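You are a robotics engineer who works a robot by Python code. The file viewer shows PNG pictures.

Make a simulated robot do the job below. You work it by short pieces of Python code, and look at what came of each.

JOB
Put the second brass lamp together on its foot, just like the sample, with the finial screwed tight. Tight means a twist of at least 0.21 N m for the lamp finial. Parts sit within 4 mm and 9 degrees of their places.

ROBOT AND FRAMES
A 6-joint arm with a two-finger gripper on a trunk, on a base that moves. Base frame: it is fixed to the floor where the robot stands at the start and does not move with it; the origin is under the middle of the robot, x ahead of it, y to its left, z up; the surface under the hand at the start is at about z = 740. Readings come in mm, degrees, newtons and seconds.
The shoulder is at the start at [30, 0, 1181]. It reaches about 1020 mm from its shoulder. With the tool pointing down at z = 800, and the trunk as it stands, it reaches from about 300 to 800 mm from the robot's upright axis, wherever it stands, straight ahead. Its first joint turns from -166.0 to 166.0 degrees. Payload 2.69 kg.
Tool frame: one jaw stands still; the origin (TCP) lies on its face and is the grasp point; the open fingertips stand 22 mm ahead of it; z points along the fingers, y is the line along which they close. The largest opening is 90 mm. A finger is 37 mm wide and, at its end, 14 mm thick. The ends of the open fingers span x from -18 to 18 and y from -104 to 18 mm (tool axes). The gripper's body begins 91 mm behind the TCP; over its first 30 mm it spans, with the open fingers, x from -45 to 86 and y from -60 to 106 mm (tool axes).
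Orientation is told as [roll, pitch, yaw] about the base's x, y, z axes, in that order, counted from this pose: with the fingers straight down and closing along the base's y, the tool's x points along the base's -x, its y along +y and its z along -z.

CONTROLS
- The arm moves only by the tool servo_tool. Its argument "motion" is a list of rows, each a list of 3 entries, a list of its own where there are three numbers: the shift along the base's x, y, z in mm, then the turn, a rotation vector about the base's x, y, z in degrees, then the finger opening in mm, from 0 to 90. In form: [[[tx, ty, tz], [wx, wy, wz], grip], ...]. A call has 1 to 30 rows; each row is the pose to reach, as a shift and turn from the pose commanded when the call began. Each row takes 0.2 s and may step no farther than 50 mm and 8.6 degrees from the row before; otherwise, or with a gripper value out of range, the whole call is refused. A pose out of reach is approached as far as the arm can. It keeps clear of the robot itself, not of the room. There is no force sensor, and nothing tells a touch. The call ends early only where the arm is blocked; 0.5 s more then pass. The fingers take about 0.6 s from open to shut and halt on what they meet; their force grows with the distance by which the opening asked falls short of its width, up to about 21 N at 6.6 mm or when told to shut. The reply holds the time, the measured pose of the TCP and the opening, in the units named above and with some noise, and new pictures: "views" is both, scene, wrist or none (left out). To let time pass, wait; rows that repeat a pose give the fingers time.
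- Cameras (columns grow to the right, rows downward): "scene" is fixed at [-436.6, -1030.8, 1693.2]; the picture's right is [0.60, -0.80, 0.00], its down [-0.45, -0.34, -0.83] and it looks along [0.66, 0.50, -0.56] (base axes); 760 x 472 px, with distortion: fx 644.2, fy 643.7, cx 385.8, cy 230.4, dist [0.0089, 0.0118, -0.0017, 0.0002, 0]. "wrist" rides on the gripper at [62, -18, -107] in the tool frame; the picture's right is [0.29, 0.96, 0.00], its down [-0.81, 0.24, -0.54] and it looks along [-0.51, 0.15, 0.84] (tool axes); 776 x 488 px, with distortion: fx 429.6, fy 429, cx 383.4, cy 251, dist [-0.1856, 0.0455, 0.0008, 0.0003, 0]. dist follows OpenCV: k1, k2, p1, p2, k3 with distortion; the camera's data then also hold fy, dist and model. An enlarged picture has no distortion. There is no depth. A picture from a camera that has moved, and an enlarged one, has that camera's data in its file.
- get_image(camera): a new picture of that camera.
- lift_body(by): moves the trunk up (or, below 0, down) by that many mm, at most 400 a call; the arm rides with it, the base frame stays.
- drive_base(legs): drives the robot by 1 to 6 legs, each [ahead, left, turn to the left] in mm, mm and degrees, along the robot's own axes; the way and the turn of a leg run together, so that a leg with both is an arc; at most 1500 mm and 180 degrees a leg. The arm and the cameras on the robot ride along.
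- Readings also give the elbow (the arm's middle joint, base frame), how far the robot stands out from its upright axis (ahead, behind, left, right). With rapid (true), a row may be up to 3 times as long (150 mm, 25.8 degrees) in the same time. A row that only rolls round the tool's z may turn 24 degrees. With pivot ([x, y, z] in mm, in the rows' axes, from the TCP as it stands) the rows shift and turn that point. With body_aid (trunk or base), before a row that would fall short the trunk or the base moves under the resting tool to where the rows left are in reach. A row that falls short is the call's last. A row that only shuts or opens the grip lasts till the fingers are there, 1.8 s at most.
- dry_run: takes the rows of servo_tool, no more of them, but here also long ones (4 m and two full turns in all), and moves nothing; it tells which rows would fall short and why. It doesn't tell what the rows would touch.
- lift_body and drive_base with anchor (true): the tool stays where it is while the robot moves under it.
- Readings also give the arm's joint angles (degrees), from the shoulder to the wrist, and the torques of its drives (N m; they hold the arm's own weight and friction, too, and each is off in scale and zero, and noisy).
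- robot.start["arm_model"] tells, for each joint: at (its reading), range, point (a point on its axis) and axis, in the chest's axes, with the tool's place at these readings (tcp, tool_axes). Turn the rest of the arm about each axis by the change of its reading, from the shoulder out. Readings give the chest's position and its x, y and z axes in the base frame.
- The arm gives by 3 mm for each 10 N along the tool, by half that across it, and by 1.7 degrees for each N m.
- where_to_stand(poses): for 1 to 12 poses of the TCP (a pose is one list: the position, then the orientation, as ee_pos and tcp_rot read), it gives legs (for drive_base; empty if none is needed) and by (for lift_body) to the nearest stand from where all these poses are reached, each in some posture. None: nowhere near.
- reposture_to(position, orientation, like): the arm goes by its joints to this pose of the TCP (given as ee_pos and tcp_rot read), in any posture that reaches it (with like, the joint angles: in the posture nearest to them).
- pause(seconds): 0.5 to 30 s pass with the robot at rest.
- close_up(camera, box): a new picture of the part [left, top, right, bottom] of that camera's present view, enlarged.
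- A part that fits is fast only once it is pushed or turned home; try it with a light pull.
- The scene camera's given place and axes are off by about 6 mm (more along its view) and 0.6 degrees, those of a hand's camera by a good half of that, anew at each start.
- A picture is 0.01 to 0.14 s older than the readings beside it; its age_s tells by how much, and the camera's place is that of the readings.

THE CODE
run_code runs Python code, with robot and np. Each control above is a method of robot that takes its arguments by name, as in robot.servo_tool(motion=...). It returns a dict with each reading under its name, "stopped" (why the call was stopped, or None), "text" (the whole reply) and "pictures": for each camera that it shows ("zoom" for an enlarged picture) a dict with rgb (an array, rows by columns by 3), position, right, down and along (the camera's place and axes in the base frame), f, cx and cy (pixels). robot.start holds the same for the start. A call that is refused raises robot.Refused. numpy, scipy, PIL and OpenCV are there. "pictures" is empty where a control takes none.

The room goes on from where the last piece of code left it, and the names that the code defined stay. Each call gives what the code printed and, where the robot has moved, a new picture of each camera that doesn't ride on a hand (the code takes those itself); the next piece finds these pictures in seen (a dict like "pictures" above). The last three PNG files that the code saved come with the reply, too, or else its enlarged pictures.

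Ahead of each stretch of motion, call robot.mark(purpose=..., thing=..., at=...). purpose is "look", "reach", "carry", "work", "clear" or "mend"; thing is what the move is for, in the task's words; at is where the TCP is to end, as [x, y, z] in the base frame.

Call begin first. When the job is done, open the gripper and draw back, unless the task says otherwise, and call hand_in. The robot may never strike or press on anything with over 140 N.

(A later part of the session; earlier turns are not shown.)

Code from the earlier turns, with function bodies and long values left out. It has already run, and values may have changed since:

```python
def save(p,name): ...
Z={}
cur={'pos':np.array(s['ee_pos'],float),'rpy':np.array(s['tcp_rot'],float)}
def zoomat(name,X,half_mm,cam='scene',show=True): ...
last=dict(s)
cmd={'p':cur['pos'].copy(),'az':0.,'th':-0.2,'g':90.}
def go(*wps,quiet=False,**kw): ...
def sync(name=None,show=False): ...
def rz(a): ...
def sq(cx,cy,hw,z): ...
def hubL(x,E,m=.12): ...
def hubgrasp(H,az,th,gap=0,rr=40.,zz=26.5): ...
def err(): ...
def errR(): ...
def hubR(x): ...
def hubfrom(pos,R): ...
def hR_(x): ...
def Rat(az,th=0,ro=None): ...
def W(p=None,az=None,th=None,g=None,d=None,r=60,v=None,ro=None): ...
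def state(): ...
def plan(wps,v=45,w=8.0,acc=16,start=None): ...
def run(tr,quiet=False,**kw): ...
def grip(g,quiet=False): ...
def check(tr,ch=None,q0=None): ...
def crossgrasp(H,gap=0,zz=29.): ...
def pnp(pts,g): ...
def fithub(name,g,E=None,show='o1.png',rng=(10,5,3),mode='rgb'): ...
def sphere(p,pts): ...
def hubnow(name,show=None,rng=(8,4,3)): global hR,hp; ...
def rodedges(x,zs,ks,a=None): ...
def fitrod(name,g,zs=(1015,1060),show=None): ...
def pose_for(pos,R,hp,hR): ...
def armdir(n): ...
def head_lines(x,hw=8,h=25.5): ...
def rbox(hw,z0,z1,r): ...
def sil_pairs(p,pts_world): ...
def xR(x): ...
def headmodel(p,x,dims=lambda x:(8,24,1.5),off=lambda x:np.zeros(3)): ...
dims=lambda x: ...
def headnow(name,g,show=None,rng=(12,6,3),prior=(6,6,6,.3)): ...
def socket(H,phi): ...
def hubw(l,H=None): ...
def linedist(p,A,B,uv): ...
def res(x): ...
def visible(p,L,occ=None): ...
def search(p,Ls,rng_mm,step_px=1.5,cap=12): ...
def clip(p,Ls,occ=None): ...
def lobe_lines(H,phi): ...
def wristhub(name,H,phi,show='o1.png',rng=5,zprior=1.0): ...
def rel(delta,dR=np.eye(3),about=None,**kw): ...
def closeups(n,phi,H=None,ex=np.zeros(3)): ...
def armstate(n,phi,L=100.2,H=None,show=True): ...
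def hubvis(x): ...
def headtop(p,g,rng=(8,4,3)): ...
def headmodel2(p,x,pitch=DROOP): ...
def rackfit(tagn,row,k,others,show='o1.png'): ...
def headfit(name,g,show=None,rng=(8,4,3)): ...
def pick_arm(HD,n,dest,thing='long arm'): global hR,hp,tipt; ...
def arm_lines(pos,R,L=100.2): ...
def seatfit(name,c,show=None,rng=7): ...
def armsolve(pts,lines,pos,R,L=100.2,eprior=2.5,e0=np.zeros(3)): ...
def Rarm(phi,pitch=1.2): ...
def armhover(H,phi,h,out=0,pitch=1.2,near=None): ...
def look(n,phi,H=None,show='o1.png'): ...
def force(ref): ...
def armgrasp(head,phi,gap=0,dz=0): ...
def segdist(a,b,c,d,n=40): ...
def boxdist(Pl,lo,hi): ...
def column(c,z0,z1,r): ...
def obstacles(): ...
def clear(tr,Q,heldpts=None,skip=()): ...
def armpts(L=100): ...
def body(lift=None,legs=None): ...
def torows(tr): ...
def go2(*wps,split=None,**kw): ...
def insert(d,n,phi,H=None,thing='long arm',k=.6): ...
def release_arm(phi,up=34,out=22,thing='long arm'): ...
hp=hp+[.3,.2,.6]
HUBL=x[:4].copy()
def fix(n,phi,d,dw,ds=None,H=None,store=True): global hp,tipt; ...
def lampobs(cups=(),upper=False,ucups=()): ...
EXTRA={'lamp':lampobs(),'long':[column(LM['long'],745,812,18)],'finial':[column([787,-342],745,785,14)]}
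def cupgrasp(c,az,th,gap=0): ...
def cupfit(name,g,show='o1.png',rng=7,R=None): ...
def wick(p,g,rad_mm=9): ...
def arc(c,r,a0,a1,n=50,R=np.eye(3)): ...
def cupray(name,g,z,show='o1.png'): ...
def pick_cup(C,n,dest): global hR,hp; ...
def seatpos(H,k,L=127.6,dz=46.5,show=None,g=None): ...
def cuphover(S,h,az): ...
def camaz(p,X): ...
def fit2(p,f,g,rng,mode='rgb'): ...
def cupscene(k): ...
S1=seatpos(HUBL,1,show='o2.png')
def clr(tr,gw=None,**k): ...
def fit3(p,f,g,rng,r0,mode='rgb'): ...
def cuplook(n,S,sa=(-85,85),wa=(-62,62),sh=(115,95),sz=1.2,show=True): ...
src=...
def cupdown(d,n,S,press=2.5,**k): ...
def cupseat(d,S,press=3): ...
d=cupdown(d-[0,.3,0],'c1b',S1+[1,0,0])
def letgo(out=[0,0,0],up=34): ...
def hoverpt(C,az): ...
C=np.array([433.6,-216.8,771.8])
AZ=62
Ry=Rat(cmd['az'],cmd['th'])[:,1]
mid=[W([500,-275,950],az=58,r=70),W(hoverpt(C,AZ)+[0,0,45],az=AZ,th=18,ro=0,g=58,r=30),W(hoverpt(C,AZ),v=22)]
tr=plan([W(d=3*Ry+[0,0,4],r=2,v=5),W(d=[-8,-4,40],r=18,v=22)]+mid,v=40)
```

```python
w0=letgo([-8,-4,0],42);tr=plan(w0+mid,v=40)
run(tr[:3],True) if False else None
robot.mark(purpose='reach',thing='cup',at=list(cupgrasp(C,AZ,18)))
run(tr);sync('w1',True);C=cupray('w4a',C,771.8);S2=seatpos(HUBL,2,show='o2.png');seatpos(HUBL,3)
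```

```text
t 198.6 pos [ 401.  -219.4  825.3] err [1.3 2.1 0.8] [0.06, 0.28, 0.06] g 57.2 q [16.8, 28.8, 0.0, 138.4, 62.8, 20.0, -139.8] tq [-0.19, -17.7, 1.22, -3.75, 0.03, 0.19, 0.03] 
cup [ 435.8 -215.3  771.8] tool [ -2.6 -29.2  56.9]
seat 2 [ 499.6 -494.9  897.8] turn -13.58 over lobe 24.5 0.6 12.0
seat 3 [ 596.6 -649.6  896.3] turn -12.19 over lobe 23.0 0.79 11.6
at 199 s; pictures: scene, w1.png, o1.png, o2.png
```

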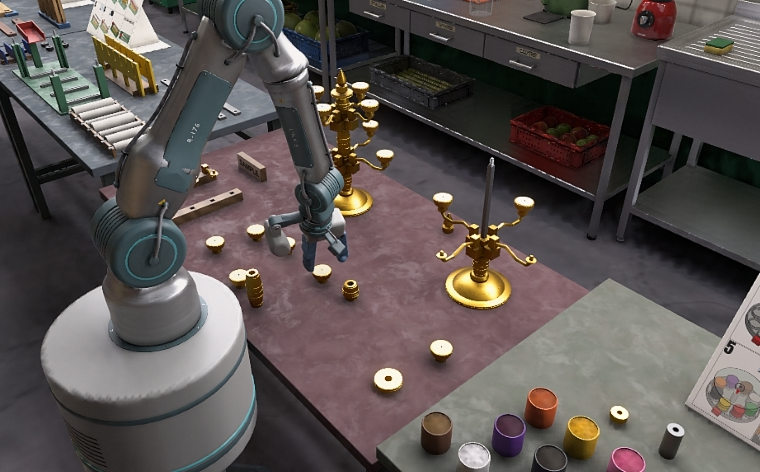

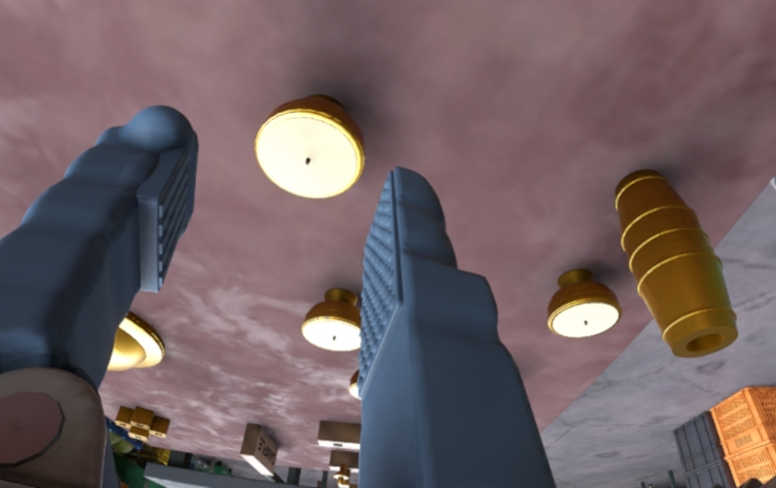

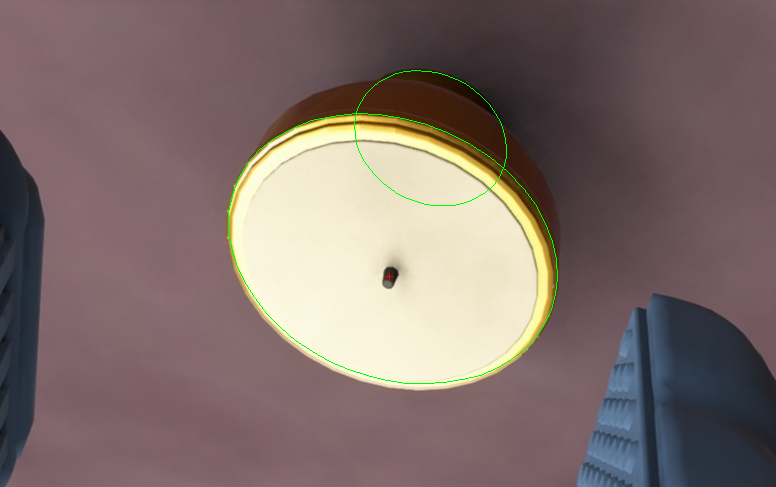

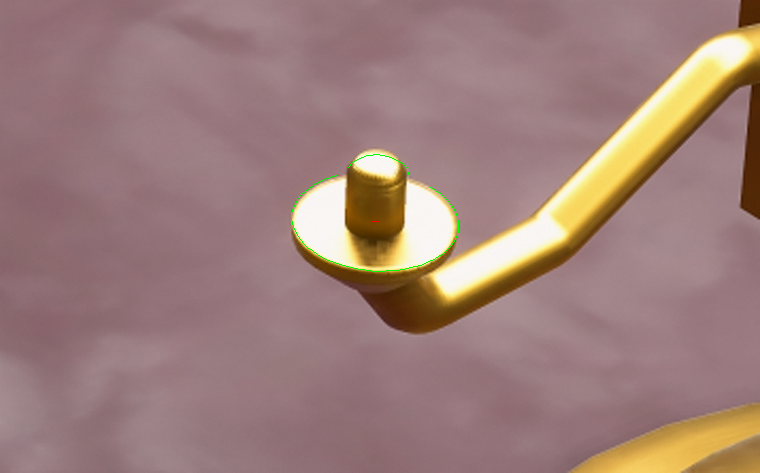

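```python
pick_cup(C,'4',S2+[-18,14,34]);cmd_az0=cur['rpy'][2];rpy0=cur['rpy'].copy();print(hp)
tp,a,t,r=cuphover(S2,6,48);print(tp,a,t,r)
wps=[W(d=[0,0,45],r=30,v=25),W([440,-320,925],az=56,r=80),W(tp+[-6,24,18],az=a,th=t,ro=r,r=20,v=32),W(tp-[0,-.5,1],v=10)]
tr=plan(wps,v=40);clr(tr,43);print(tr[:,:4].round(0))
assert abs(hp[0]+2)<4 and 40<last['opening']<45 if 'opening' in last else True
```

```text
t 200.0 pos [ 413.3 -209.   773.6] err [ 1.9 -0.1  1.6] [0.34, 0.16, 0.0] g 57.2 q [14.8, 37.7, 0.0, 136.1, 83.9, 18.0, -159.9] tq [-0.02, -19.87, 1.11, -2.69, 0.14, 0.39, 0.03] 
cup [ 435.6 -217.1  771.8] tool [ -2.6 -23.5   2.7]
t 201.1 pos [ 413.1 -209.3  773.8] err [ 1.7 -0.4  1.7] [0.42, 0.25, 0.04] g 42.9 q [14.9, 37.7, 0.0, 136.0, 83.2, 18.1, -159.3] tq [0.22, -19.19, 1.03, -2.65, 0.16, 0.31, 0.09] 
cup [ 435.3 -216.6  771.8] tool [ -3.1 -23.    3. ]
[ -3.1 -23.    3. ]
[ 479.9 -482.4  946.6] 48.13665146225816 18.250904310346293 0.41439100641511134
rows 14 err 0.0 min [  14.7   21.5    0.   103.1   24.3   17.7 -155.5] max [  41.3   36.4    0.   136.5   79.8   49.4 -104.8] step [ 3.5  4.   0.   4.2 13.   4.4 12.5]
clearances under 40 mm: {('lamp', 'fingers'): (8, 13)}
[[ 411. -209.  782.   62.]
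 [ 412. -210.  806.   62.]
 [ 416. -226.  834.   61.]
 [ 423. -253.  860.   60.]
 [ 430. -281.  886.   58.]
 [ 437. -309.  907.   57.]
 [ 444. -338.  925.   55.]
 [ 452. -368.  938.   53.]
 [ 459. -397.  947.   52.]
 [ 466. -426.  955.   50.]
 [ 473. -453.  961.   49.]
 [ 476. -468.  957.   48.]
 [ 478. -476.  951.   48.]
 [ 480. -482.  946.   48.]]
at 201 s; pictures: scene, 604_zoom.png, 607_zoom.png
```

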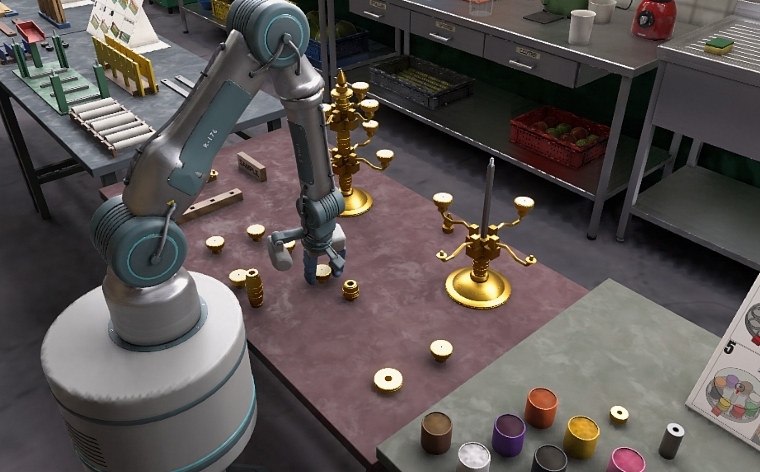

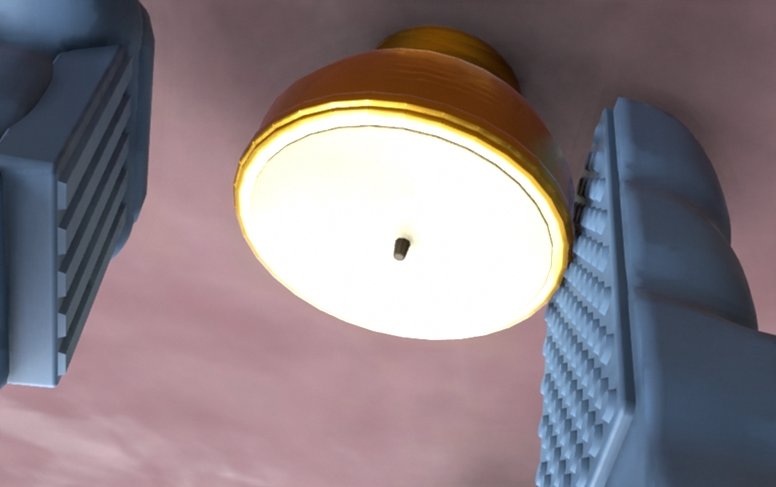

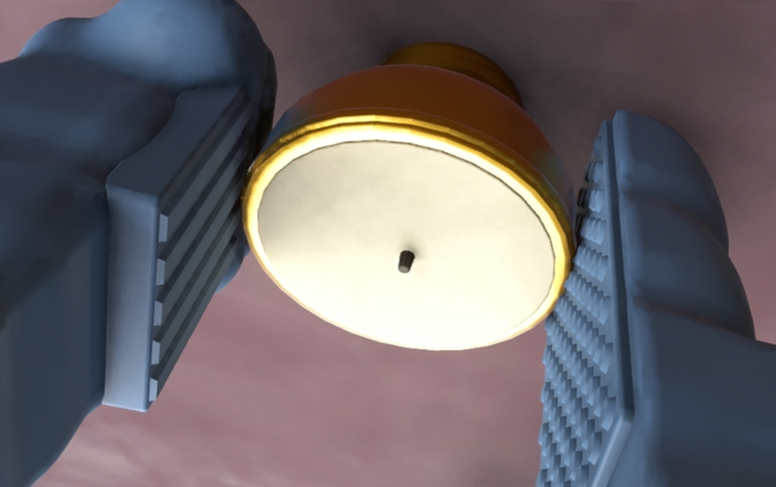

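```python
run(tr);sync();d=cuplook('c2',S2)
```

```text
t 204.5 pos [ 481.3 -484.7  945. ] err [ 1.4 -2.7 -0.5] [0.55, 0.07, 0.09] g 42.9 q [41.6, 30.4, 0.0, 103.1, 24.8, 49.8, -106.6] tq [-0.39, -24.05, 1.2, -7.13, 0.45, -0.04, 0.05] 
scene seat [-0.3  0.1 -0.4] 10.73 0.6 stem [-1.3  0.9 -0.8] 0.45 lateral 1.13
wrist seat [ 1.8 -0.9 -0. ] 10.71 0.79 stem [ 0.1 -0.  -0.1] 0.46 lateral 0.43
stem-seat [-0.5 -1.4 14.6] expected [ 1.4 -1.9 14.3] res [-0.4  0.   0.4  0.2  0.2 -0.6  0.2]
at 204 s; pictures: scene, o1.png
```

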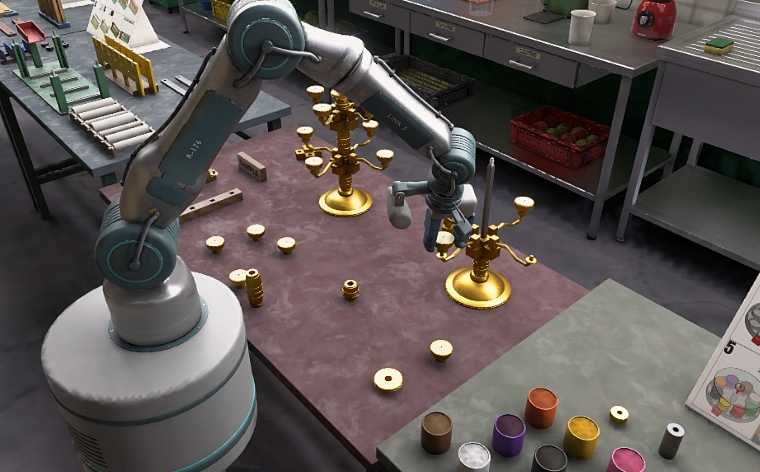

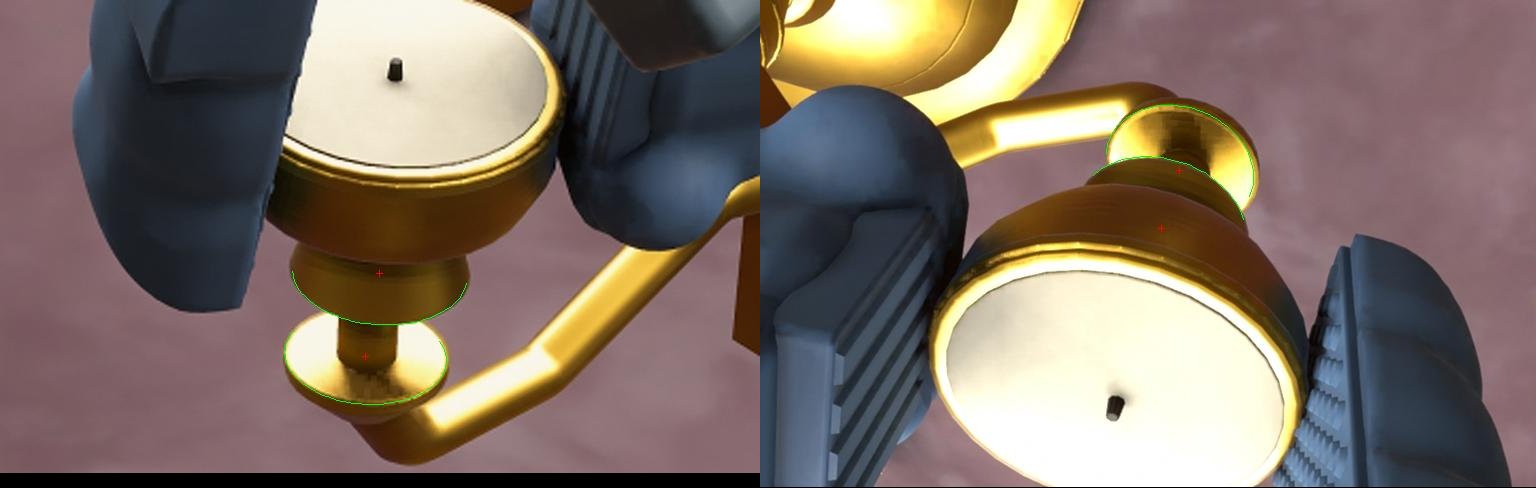

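```python
cupseat(np.array([-.1,-1.9,14.6]),S2,press=4.5)
```

```text
t 205.3 pos [ 480.6 -480.6  938.1] err [ 0.6 -0.2  2.5] [0.37, -0.1, -0.01] g 42.9 q [41.4, 30.8, 0.0, 104.0, 25.3, 48.6, -107.1] tq [-0.05, -20.56, 1.0, -6.54, 0.36, -0.33, 0.18] 
force 6.524608821145155
Traceback (most recent call last):
  File "code140", line 2, in <module>
    cupseat(np.array([-.1,-1.9,14.6]),S2,press=4.5)
    ~~~~~~~^^^^^^^^^^^^^^^^^^^^^^^^^^^^^^^^^^^^^^^^
  File "code134", line 8, in cupseat
    go(W(d=[-.8*d[0],-.8*d[1],-max(d[2]-10.6,.3)],r=1),W(d=[0,0,-6]),v=4);f=force(ref);print('force',f);assert f<5
                                                                                                               ^^^
AssertionError
at 205 s; pictures: scene
```

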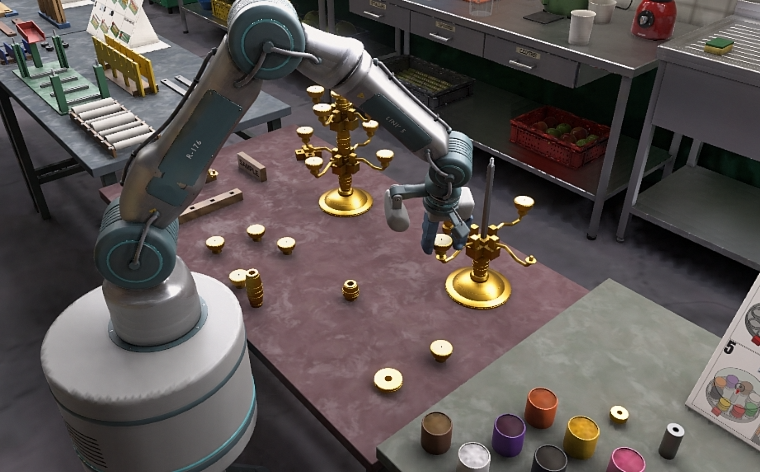

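```python
sync();d=cuplook('c2b',S2-[0,0,3.5],sh=(110,70),sz=3)
zoomat('s1',S2+[0,0,14],30)
```

```text
scene seat [-0.8  0.4 -0.7] 10.74 0.57 stem [-1.3  0.7 -1. ] 0.38 lateral -1.89
wrist seat [-0.8 -0.9 -1.2] 9.95 0.34 stem [ 0.  -0.  -0.1] 0.44 lateral -0.9
stem-seat [2.5 3.7 9.5] expected [ 0.7  2.  11. ] res [-0.3 -1.   0.2  1.1 -0.5  0.6  0.6]
at 205 s; pictures: o1.png, s1.png
```

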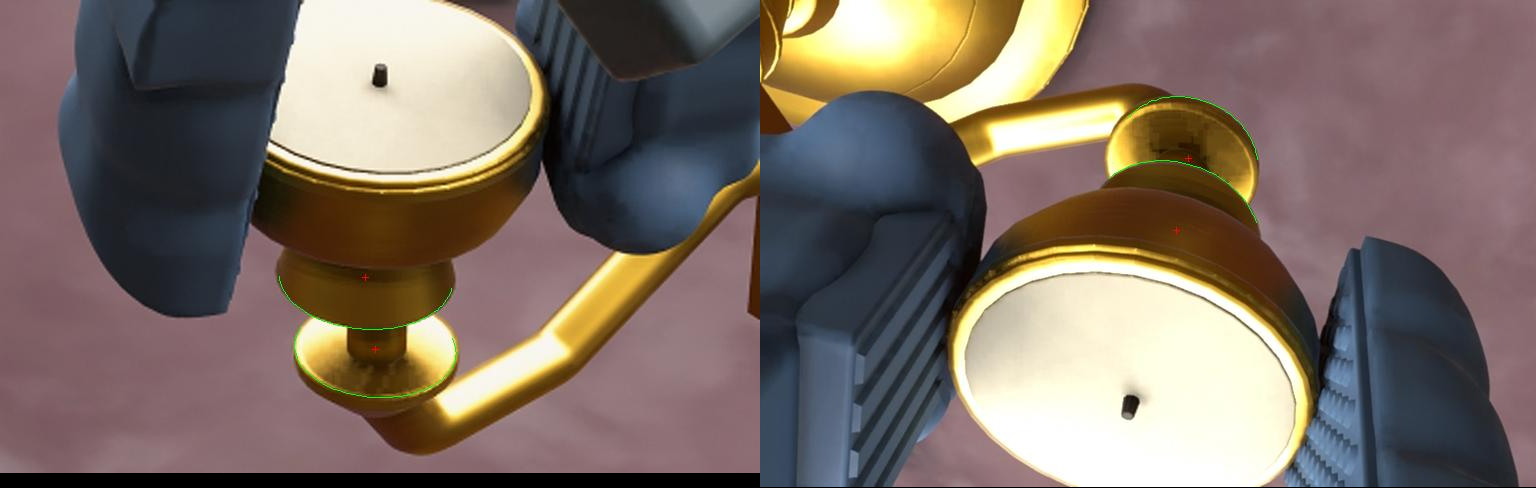

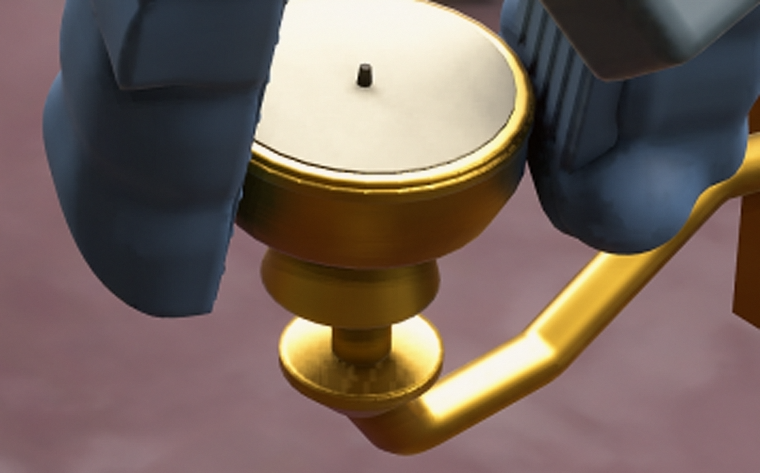

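```python
robot.mark(purpose='mend',thing='cup',at=(cur['pos']+[-1,-2.3,0]).tolist())
go(W(d=[-.3,-.8,2.2],r=1),W(d=[-.6,-1.5,0]),v=3);print(force(-24.05));sync();d=cuplook('c2b',S2-[0,0,3.],sh=(110,70),sz=3)
```

```text
t 206.1 pos [ 480.2 -484.2  937.4] err [ 1.1 -1.5 -0.3] [0.55, 0.05, 0.05] g 42.9 q [41.8, 30.9, 0.0, 103.6, 25.2, 49.0, -107.3] tq [0.92, -21.54, 1.15, -7.27, 0.11, 0.09, 0.0] 
4.682971051233654
scene seat [-0.4 -1.8 -2.1] 10.76 0.72 stem [-1.   1.  -0.3] 0.51 lateral -1.34
wrist seat [-0.6 -3.1 -3.6] 10.16 0.25 stem [ 0.  -0.1 -0. ] 0.27 lateral -0.36
stem-seat [2.2 2.9 9.9] expected [ 0.3 -1.4  9.7] res [-0.1 -0.9  0.1  1.1  0.1  0.7  1.4]
at 206 s; pictures: scene, o1.png
```

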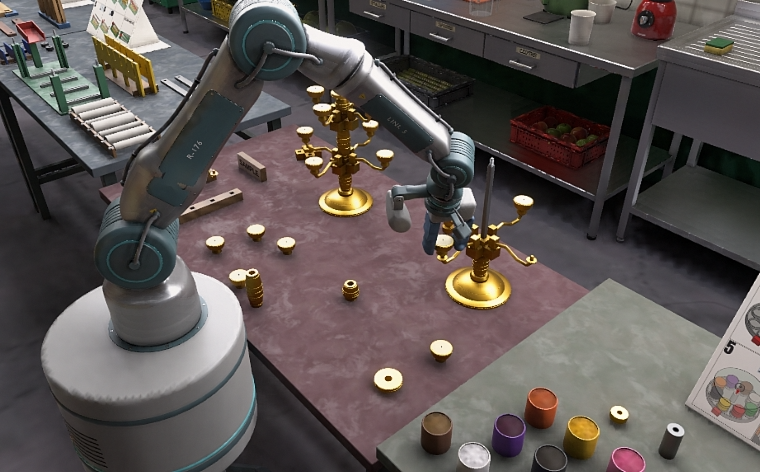

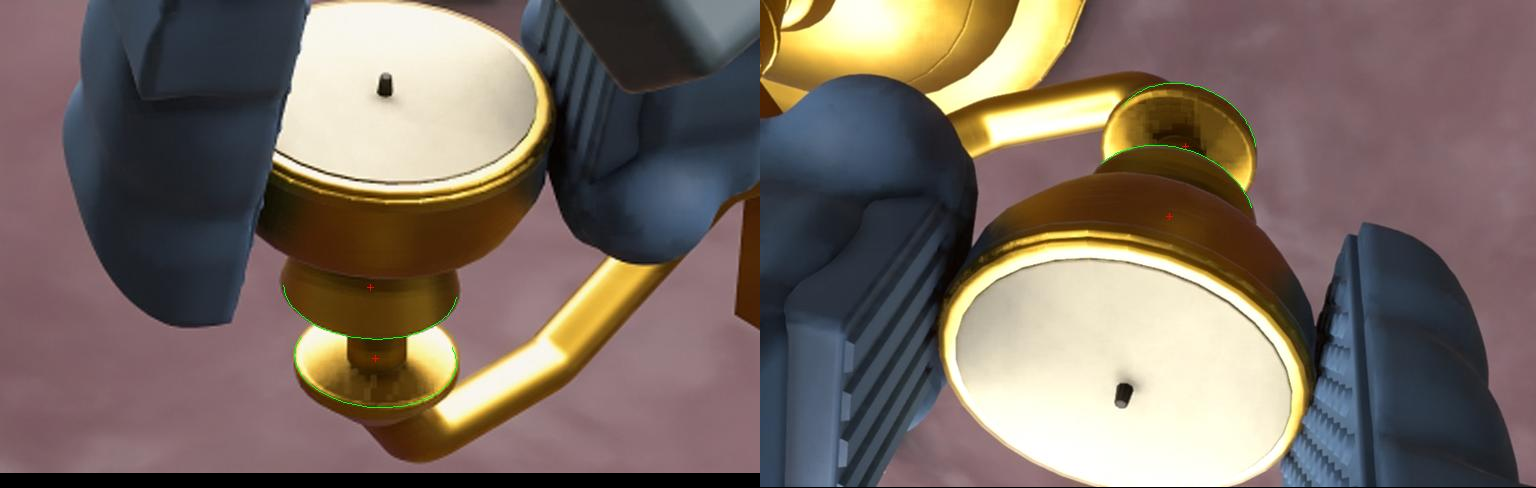

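```python
go(W(d=[0,0,5.]),v=4);print(force(-24.05));sync();d=cuplook('c2b',S2-[0,1,1.],sh=(110,80),sz=2)
```

```text
t 207.0 pos [ 481.1 -483.   943. ] err [ 2.1 -0.3  0.2] [0.52, 0.03, -0.04] g 42.9 q [41.7, 30.4, 0.0, 103.6, 24.9, 49.5, -106.8] tq [0.06, -22.99, 0.57, -7.16, 0.39, 0.16, 0.1] 
1.9762361824054993
scene seat [-0.6 -1.  -1.6] 10.72 0.84 stem [-2.2  0.9 -1.8] 0.5 lateral -2.52
wrist seat [ 2.6 -1.9 -0.5] 10.76 0.59 stem [ 0.1 -0.1 -0.1] 0.24 lateral -2.67
stem-seat [-1.4  2.2 13.8] expected [ 1.2  0.7 13.3] res [-0.3 -0.   0.4  0.1  0.3 -0.9  0.5]
at 207 s; pictures: scene, o1.png
```

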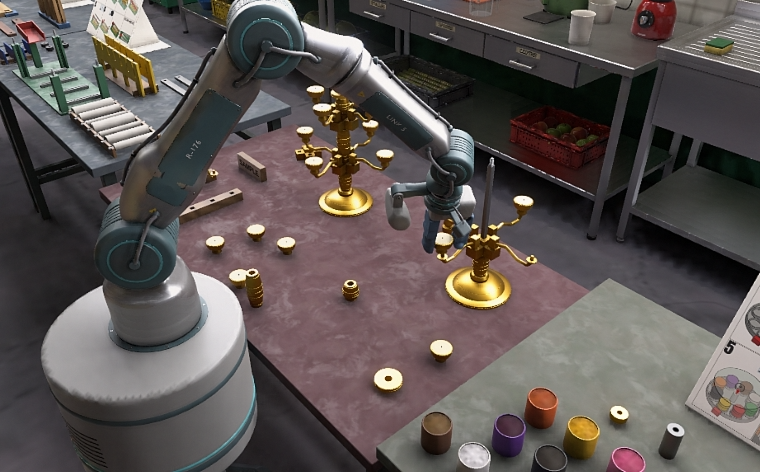

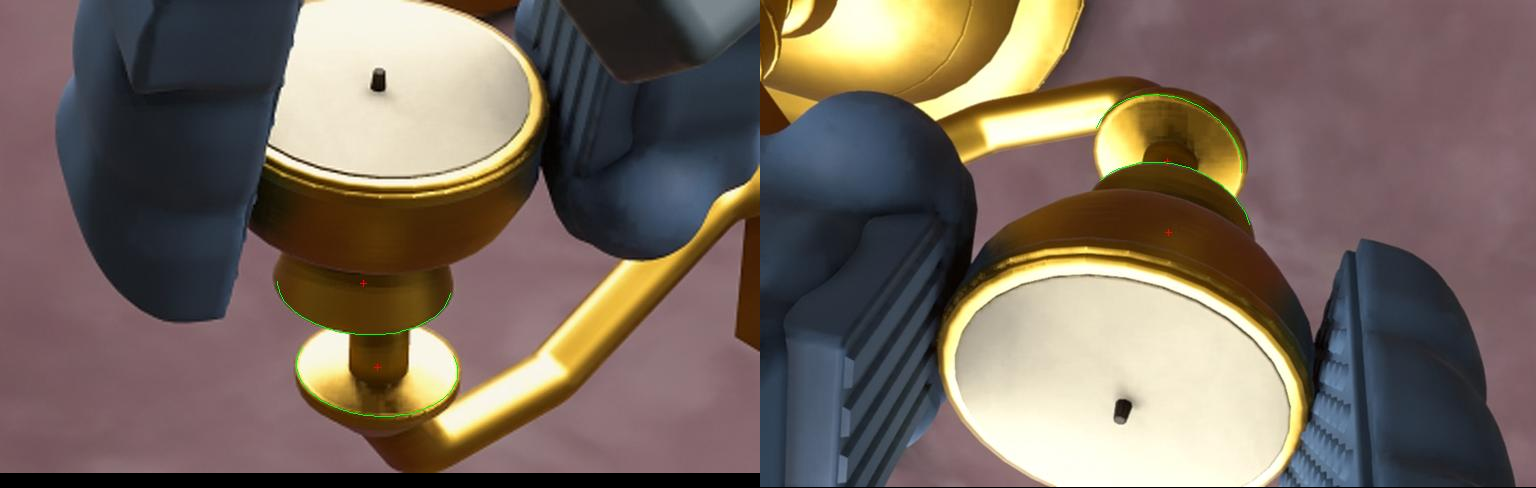

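```python
go(W(d=[-1.,-2.9,0]),v=3);print(force(-24.05));sync();d=cuplook('c2b',S2-[0,1,1.],sh=(110,80),sz=2)
```

```text
t 207.7 pos [ 478.9 -486.1  942.1] err [ 0.8 -0.5 -0.6] [0.57, 0.1, -0.01] g 42.9 q [42.0, 30.7, 0.0, 103.2, 24.9, 49.7, -107.0] tq [0.23, -23.23, 1.02, -7.35, 0.61, 0.06, 0.02] 
1.5296321175790448
scene seat [-0.6 -1.  -1.6] 10.73 0.77 stem [-0.7  0.5 -0.4] 0.42 lateral 0.17
wrist seat [ 0.7 -1.5 -1.2] 10.82 0.38 stem [ 0.1 -0.1 -0. ] 0.26 lateral -0.63
stem-seat [-1.8 -1.1 13.8] expected [-1.1 -2.4 12.4] res [-0.2  0.3  0.3 -0.   0.7 -0.2  0.4]
at 208 s; pictures: scene, o1.png
```

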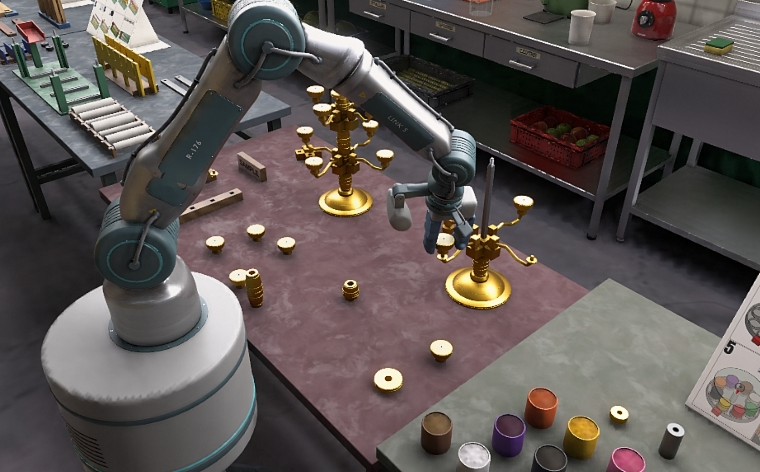

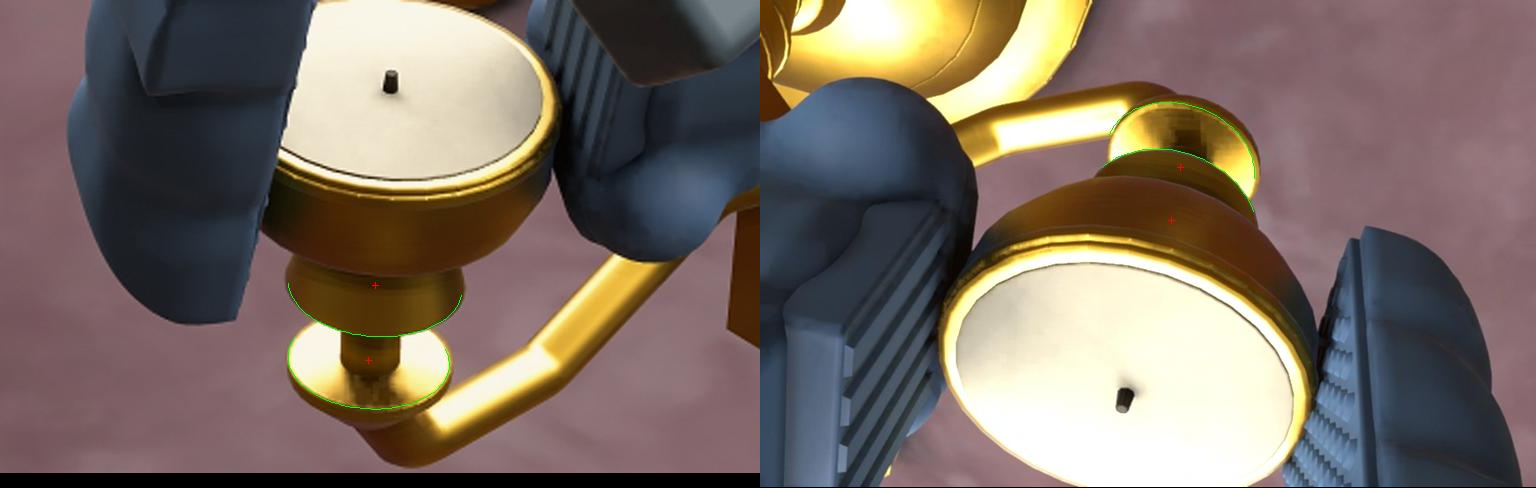

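```python
robot.mark(purpose='carry',thing='cup',at=(cur['pos']+[0,0,-14]).tolist())
cupseat(np.array([0,0,12.8]),S2-[0,2,3],press=2.5)
```

```text
t 208.8 pos [ 478.7 -486.3  935.1] err [ 0.7 -0.7  0.6] [0.59, 0.12, -0.06] g 42.9 q [42.0, 31.3, 0.0, 103.5, 25.2, 48.9, -107.5] tq [0.3, -22.57, 0.83, -7.3, 0.45, 0.2, 0.05] 
force 1.231280400737845
t 209.7 pos [ 479.6 -486.7  927.9] err [ 1.6 -1.1  0.5] [0.47, -0.09, -0.07] g 42.9 q [42.1, 31.9, 0.0, 103.7, 25.6, 48.1, -108.2] tq [-0.9, -22.18, 0.93, -6.37, 0.42, 0.06, 0.1] 
force 1.9544694325040781
at 210 s; pictures: scene, s1.png, w1z.png
```

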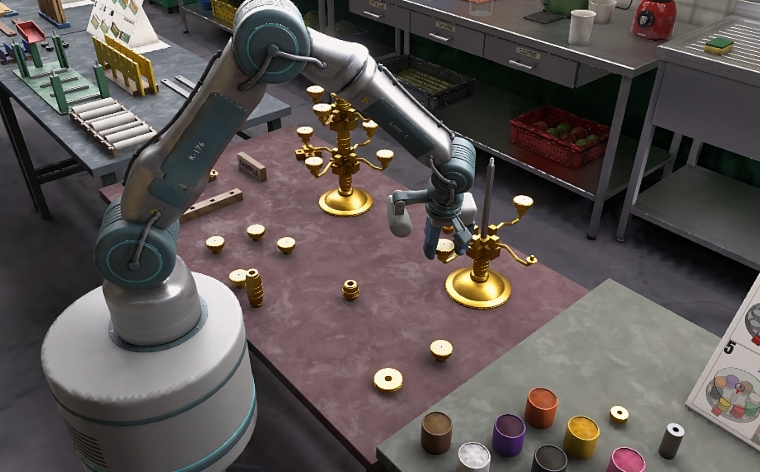

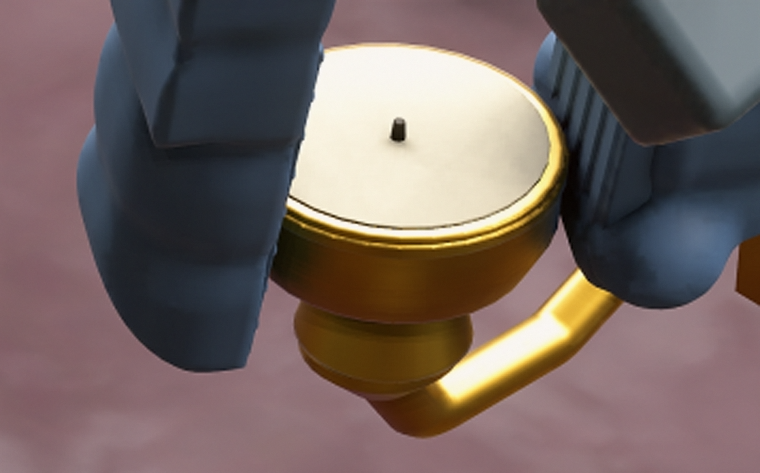

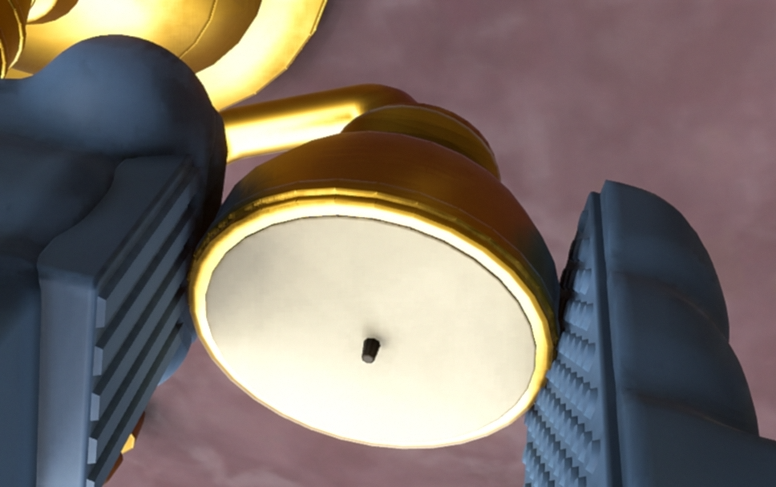

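```python
src=src.replace("bb+=[(B-S)[2]/sz","bb+=[((B-S)[2]-1.2)/sz");exec(src)
EXTRA['lamp']=lampobs(cups=(0,1,2))
C=np.array([385.2,-573.6,771.8]);AZ=42
mid=[W([405,-530,960],az=45,r=50),W(hoverpt(C,AZ)+[0,0,50],az=AZ,th=18,ro=0,g=58,r=30),W(hoverpt(C,AZ),v=22)]
Ry=Rat(cmd['az'],cmd['th'])[:,1]
tr=plan([W(d=3*Ry+[0,0,4],r=2,v=5),W(d=[-8,-6,42],r=18,v=22)]+mid,v=38);Q=clr(tr,56);clear(tr[3:],Q[3:]);print(tr[:,:4].round())
```

```text
rows 11 err 0.0 min [  41.7   27.1    0.   103.2   23.3   36.8 -125.9] max [  58.    39.9    0.   110.5   30.4   51.9 -106.1] step [3.6 2.7 0.  1.9 1.4 3.  3.3]
clearances under 40 mm: {('lamp', 'fingers'): (-23, 0)}
clearances under 40 mm: {('lamp', 'fingers'): (23, 0)}
[[ 476. -484.  932.   48.]
 [ 473. -486.  947.   48.]
 [ 466. -490.  967.   48.]
 [ 440. -508.  968.   47.]
 [ 412. -525.  956.   45.]
 [ 390. -541.  934.   44.]
 [ 372. -553.  906.   43.]
 [ 357. -563.  879.   42.]
 [ 352. -566.  854.   42.]
 [ 352. -566.  834.   42.]
 [ 352. -566.  824.   42.]]
at 210 s; pictures: none, as the robot has not moved
```

```python
w0=letgo([-8,-6,0],42);tr=plan(w0+mid,v=38)
robot.mark(purpose='reach',thing='cup',at=list(cupgrasp(C,AZ,18)))
run(tr);sync('w1',True);C=cupray('w7a',C,771.8);S3=seatpos(HUBL,3,show='o2.png')
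```

```text
t 213.5 pos [ 352.7 -566.7  824.5] err [ 1.  -0.3  0. ] [0.63, 0.01, 0.15] g 57.2 q [58.1, 39.8, 0.0, 110.5, 30.7, 37.5, -126.3] tq [0.2, -24.15, 0.95, -4.94, 0.33, 0.13, -0.01] 
cup [ 383.5 -575.7  771.8] tool [  0.6 -27.8  55.1]
seat 3 [ 598.9 -650.4  895.3] turn -11.15 over lobe 22.0 0.75 11.8
at 214 s; pictures: scene, w1.png, o1.png, o2.png
```

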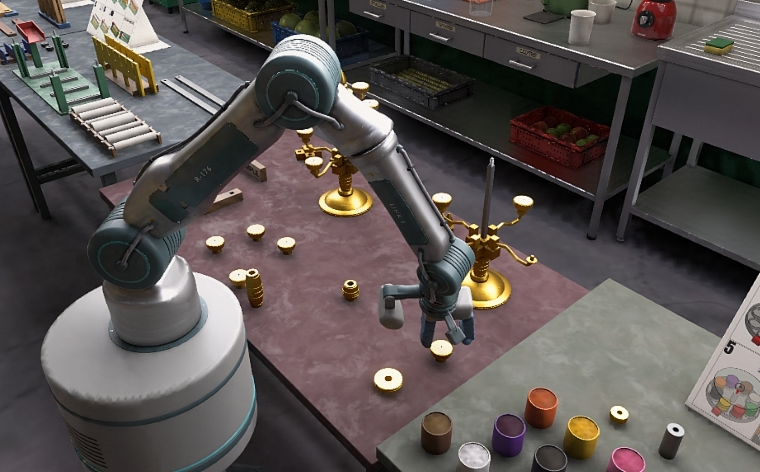

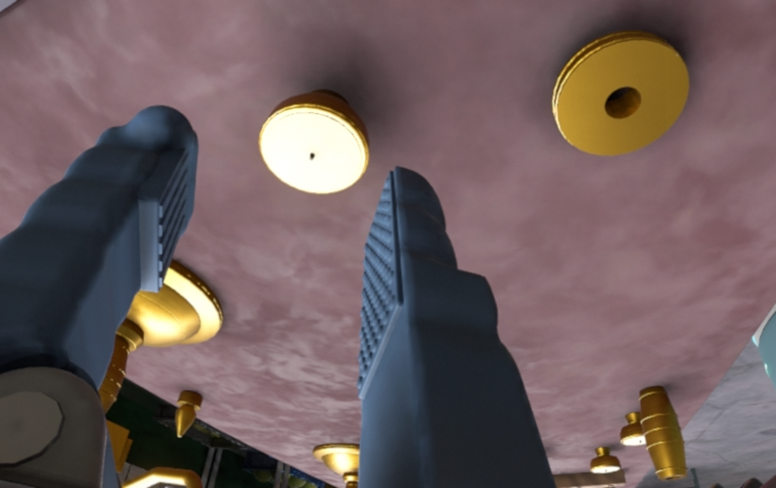

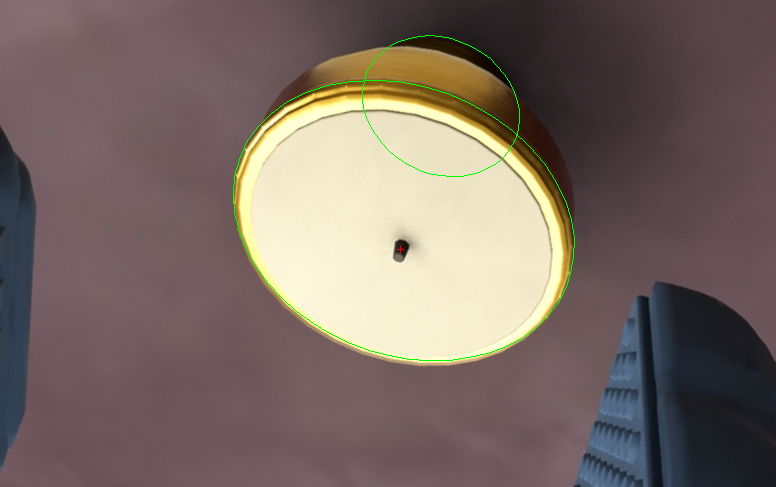

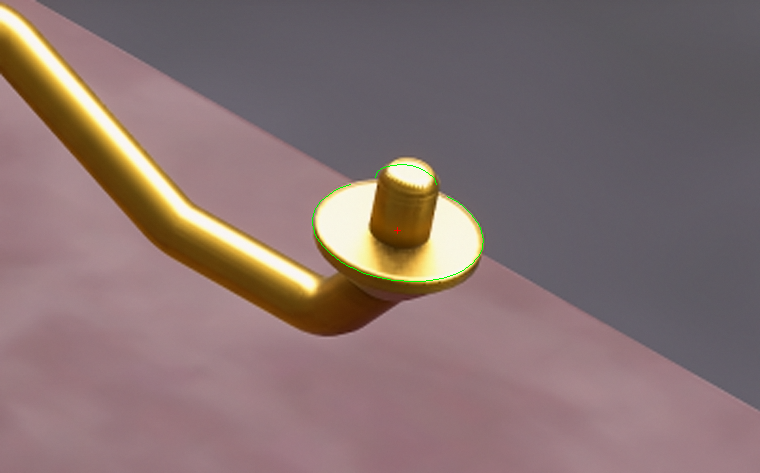

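```python
zoomat('disc_w',[271.5,-525,748],38,'wrist',show=False);zoomat('disc_s',[271.5,-525,748],38,show=False)
pick_cup(C,'7',S3+[-18,14,34]);cmd_az0=cur['rpy'][2];rpy0=cur['rpy'].copy();print(hp)
tp,a,t,r=cuphover(S3,6,52);print(tp,a,t,r)
wps=[W(d=[0,0,45],r=30,v=25),W([440,-630,925],az=46,r=80),W(tp+[-24,-6,18],az=a,th=t,ro=r,r=20,v=32),W(tp-[1,-.5,1],v=10)]
tr=plan(wps,v=40);clr(tr,43);print(tr[:,:4].round(0))
save(Z['disc_w'],'disc_w.png');save(Z['disc_s'],'disc_s.png')
```

```text
t 214.9 pos [ 363.9 -559.8  772.6] err [ 0.2 -0.3 -0.3] [0.61, 0.02, 0.2] g 57.2 q [56.7, 46.0, 0.0, 109.4, 35.2, 32.9, -130.2] tq [-0.21, -25.39, 0.94, -4.34, 0.32, 0.25, 0.02] 
cup [ 383.3 -575.1  771.8] tool [ -3.7 -24.4   1.8]
t 215.9 pos [ 364.4 -559.3  773. ] err [0.7 0.2 0.1] [0.48, -0.09, 0.24] g 42.9 q [56.6, 45.9, 0.0, 109.6, 35.3, 32.7, -130.3] tq [-0.38, -24.26, 0.69, -4.69, 0.14, 0.26, 0.17] 
cup [ 382.5 -573.8  771.8] tool [ -3.1 -22.9   2.2]
[ -3.1 -22.9   2.2]
[ 578.6 -639.2  943.3] 52.09680939513913 18.38887445587638 0.29121009128132963
rows 13 err 0.0 min [  45.3   39.8    0.    55.5   18.9   32.6 -128.7] max [  56.3   55.7    0.   110.1   34.2   72.7 -103.9] step [1.7 3.4 0.  7.6 3.2 5.4 3.8]
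clearances under 40 mm: {('lamp', 'fingers'): (5, 12)}
[[ 364. -560.  783.   42.]
 [ 365. -560.  806.   42.]
 [ 375. -570.  834.   43.]
 [ 395. -588.  861.   44.]
 [ 415. -605.  888.   45.]
 [ 438. -620.  911.   46.]
 [ 464. -630.  929.   47.]
 [ 493. -637.  942.   49.]
 [ 522. -641.  951.   50.]
 [ 549. -644.  958.   52.]
 [ 564. -642.  953.   52.]
 [ 572. -640.  947.   52.]
 [ 578. -639.  942.   52.]]
at 216 s; pictures: scene, disc_w.png, disc_s.png
```

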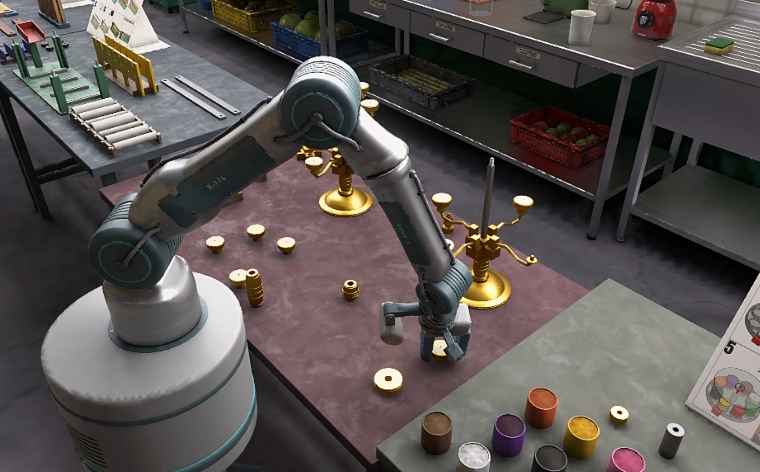

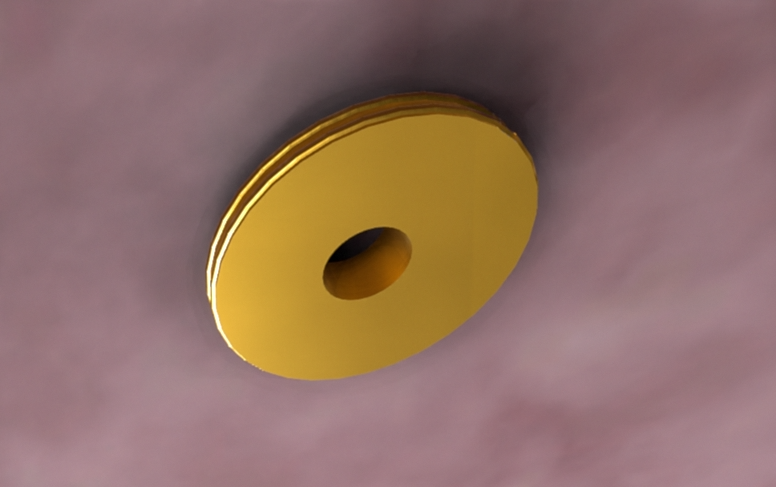

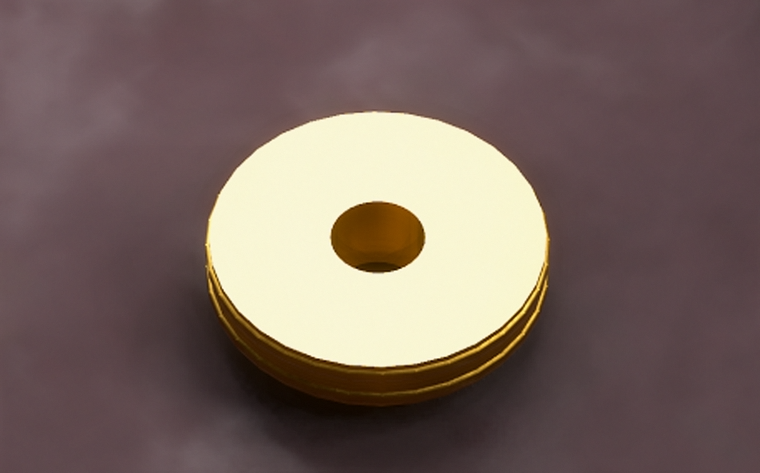

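```python
run(tr);sync();d=cuplook('c3',S3,sa=(-60,85))
```

```text
t 219.2 pos [ 576.  -638.8  940.3] err [-1.5 -0.1 -2. ] [0.19, -0.0, 0.03] g 42.9 q [45.6, 55.0, 0.0, 56.9, 19.4, 72.0, -104.6] tq [-1.06, -32.11, 0.91, -8.33, 0.52, 0.1, 0.14] 
scene seat [0.1 0.2 0.1] 10.65 0.56 stem [-1.1  1.8  0.2] 0.26 lateral -3.29
wrist seat [-0.8 -1.4 -2.1] 10.64 0.5 stem [0.3 0.1 0.2] 0.26 lateral -2.38
stem-seat [-0.1  3.6 11.2] expected [-2.5  0.5 12.9] res [-0.2 -1.4 -0.   1.5 -0.4  0.8  1. ]
at 219 s; pictures: scene, o1.png
```

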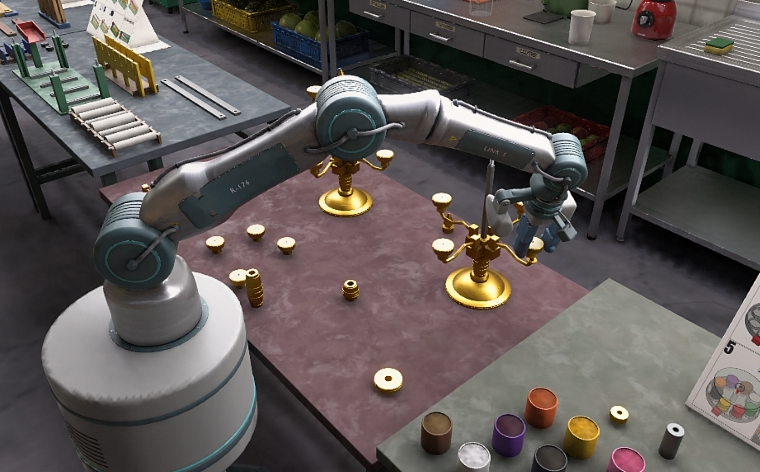

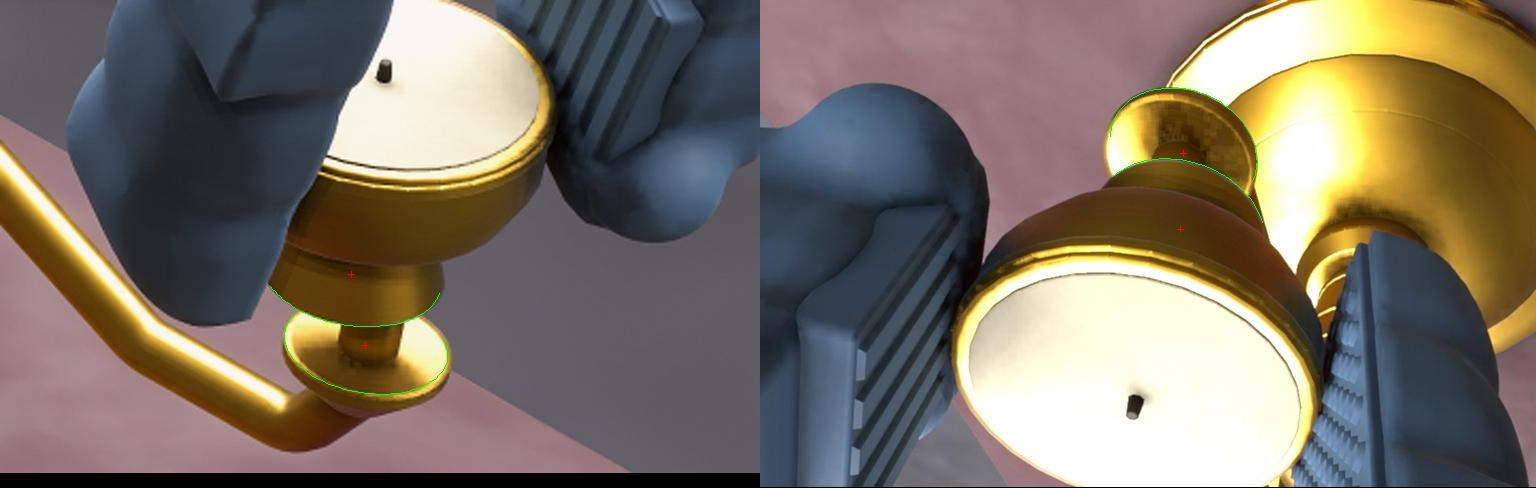

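```python
go(W(d=[.5,-3.3,.3]),v=3);sync();d=cuplook('c3b',S3,sa=(-60,85),sh=(110,80))
```

```text
t 220.1 pos [ 578.2 -641.2  941.7] err [ 0.1  0.8 -0.9] [0.25, 0.04, 0.06] g 42.9 q [45.8, 55.7, 0.0, 55.4, 19.3, 72.8, -104.5] tq [0.33, -33.19, 1.2, -8.32, 0.62, -0.04, -0.01] 
scene seat [-0.   0.1  0.1] 10.62 0.42 stem [-1.3  0.3 -1.2] 0.49 lateral 1.03
wrist seat [-0.6 -0.2 -0.6] 10.36 0.52 stem [0.4 0.  0.2] 0.32 lateral 1.51
stem-seat [ 1.4 -0.5 12. ] expected [-0.4 -1.9 14.4] res [-0.2 -1.7 -0.2  1.5 -1.   0.6  0.4]
at 220 s; pictures: scene, o1.png
```

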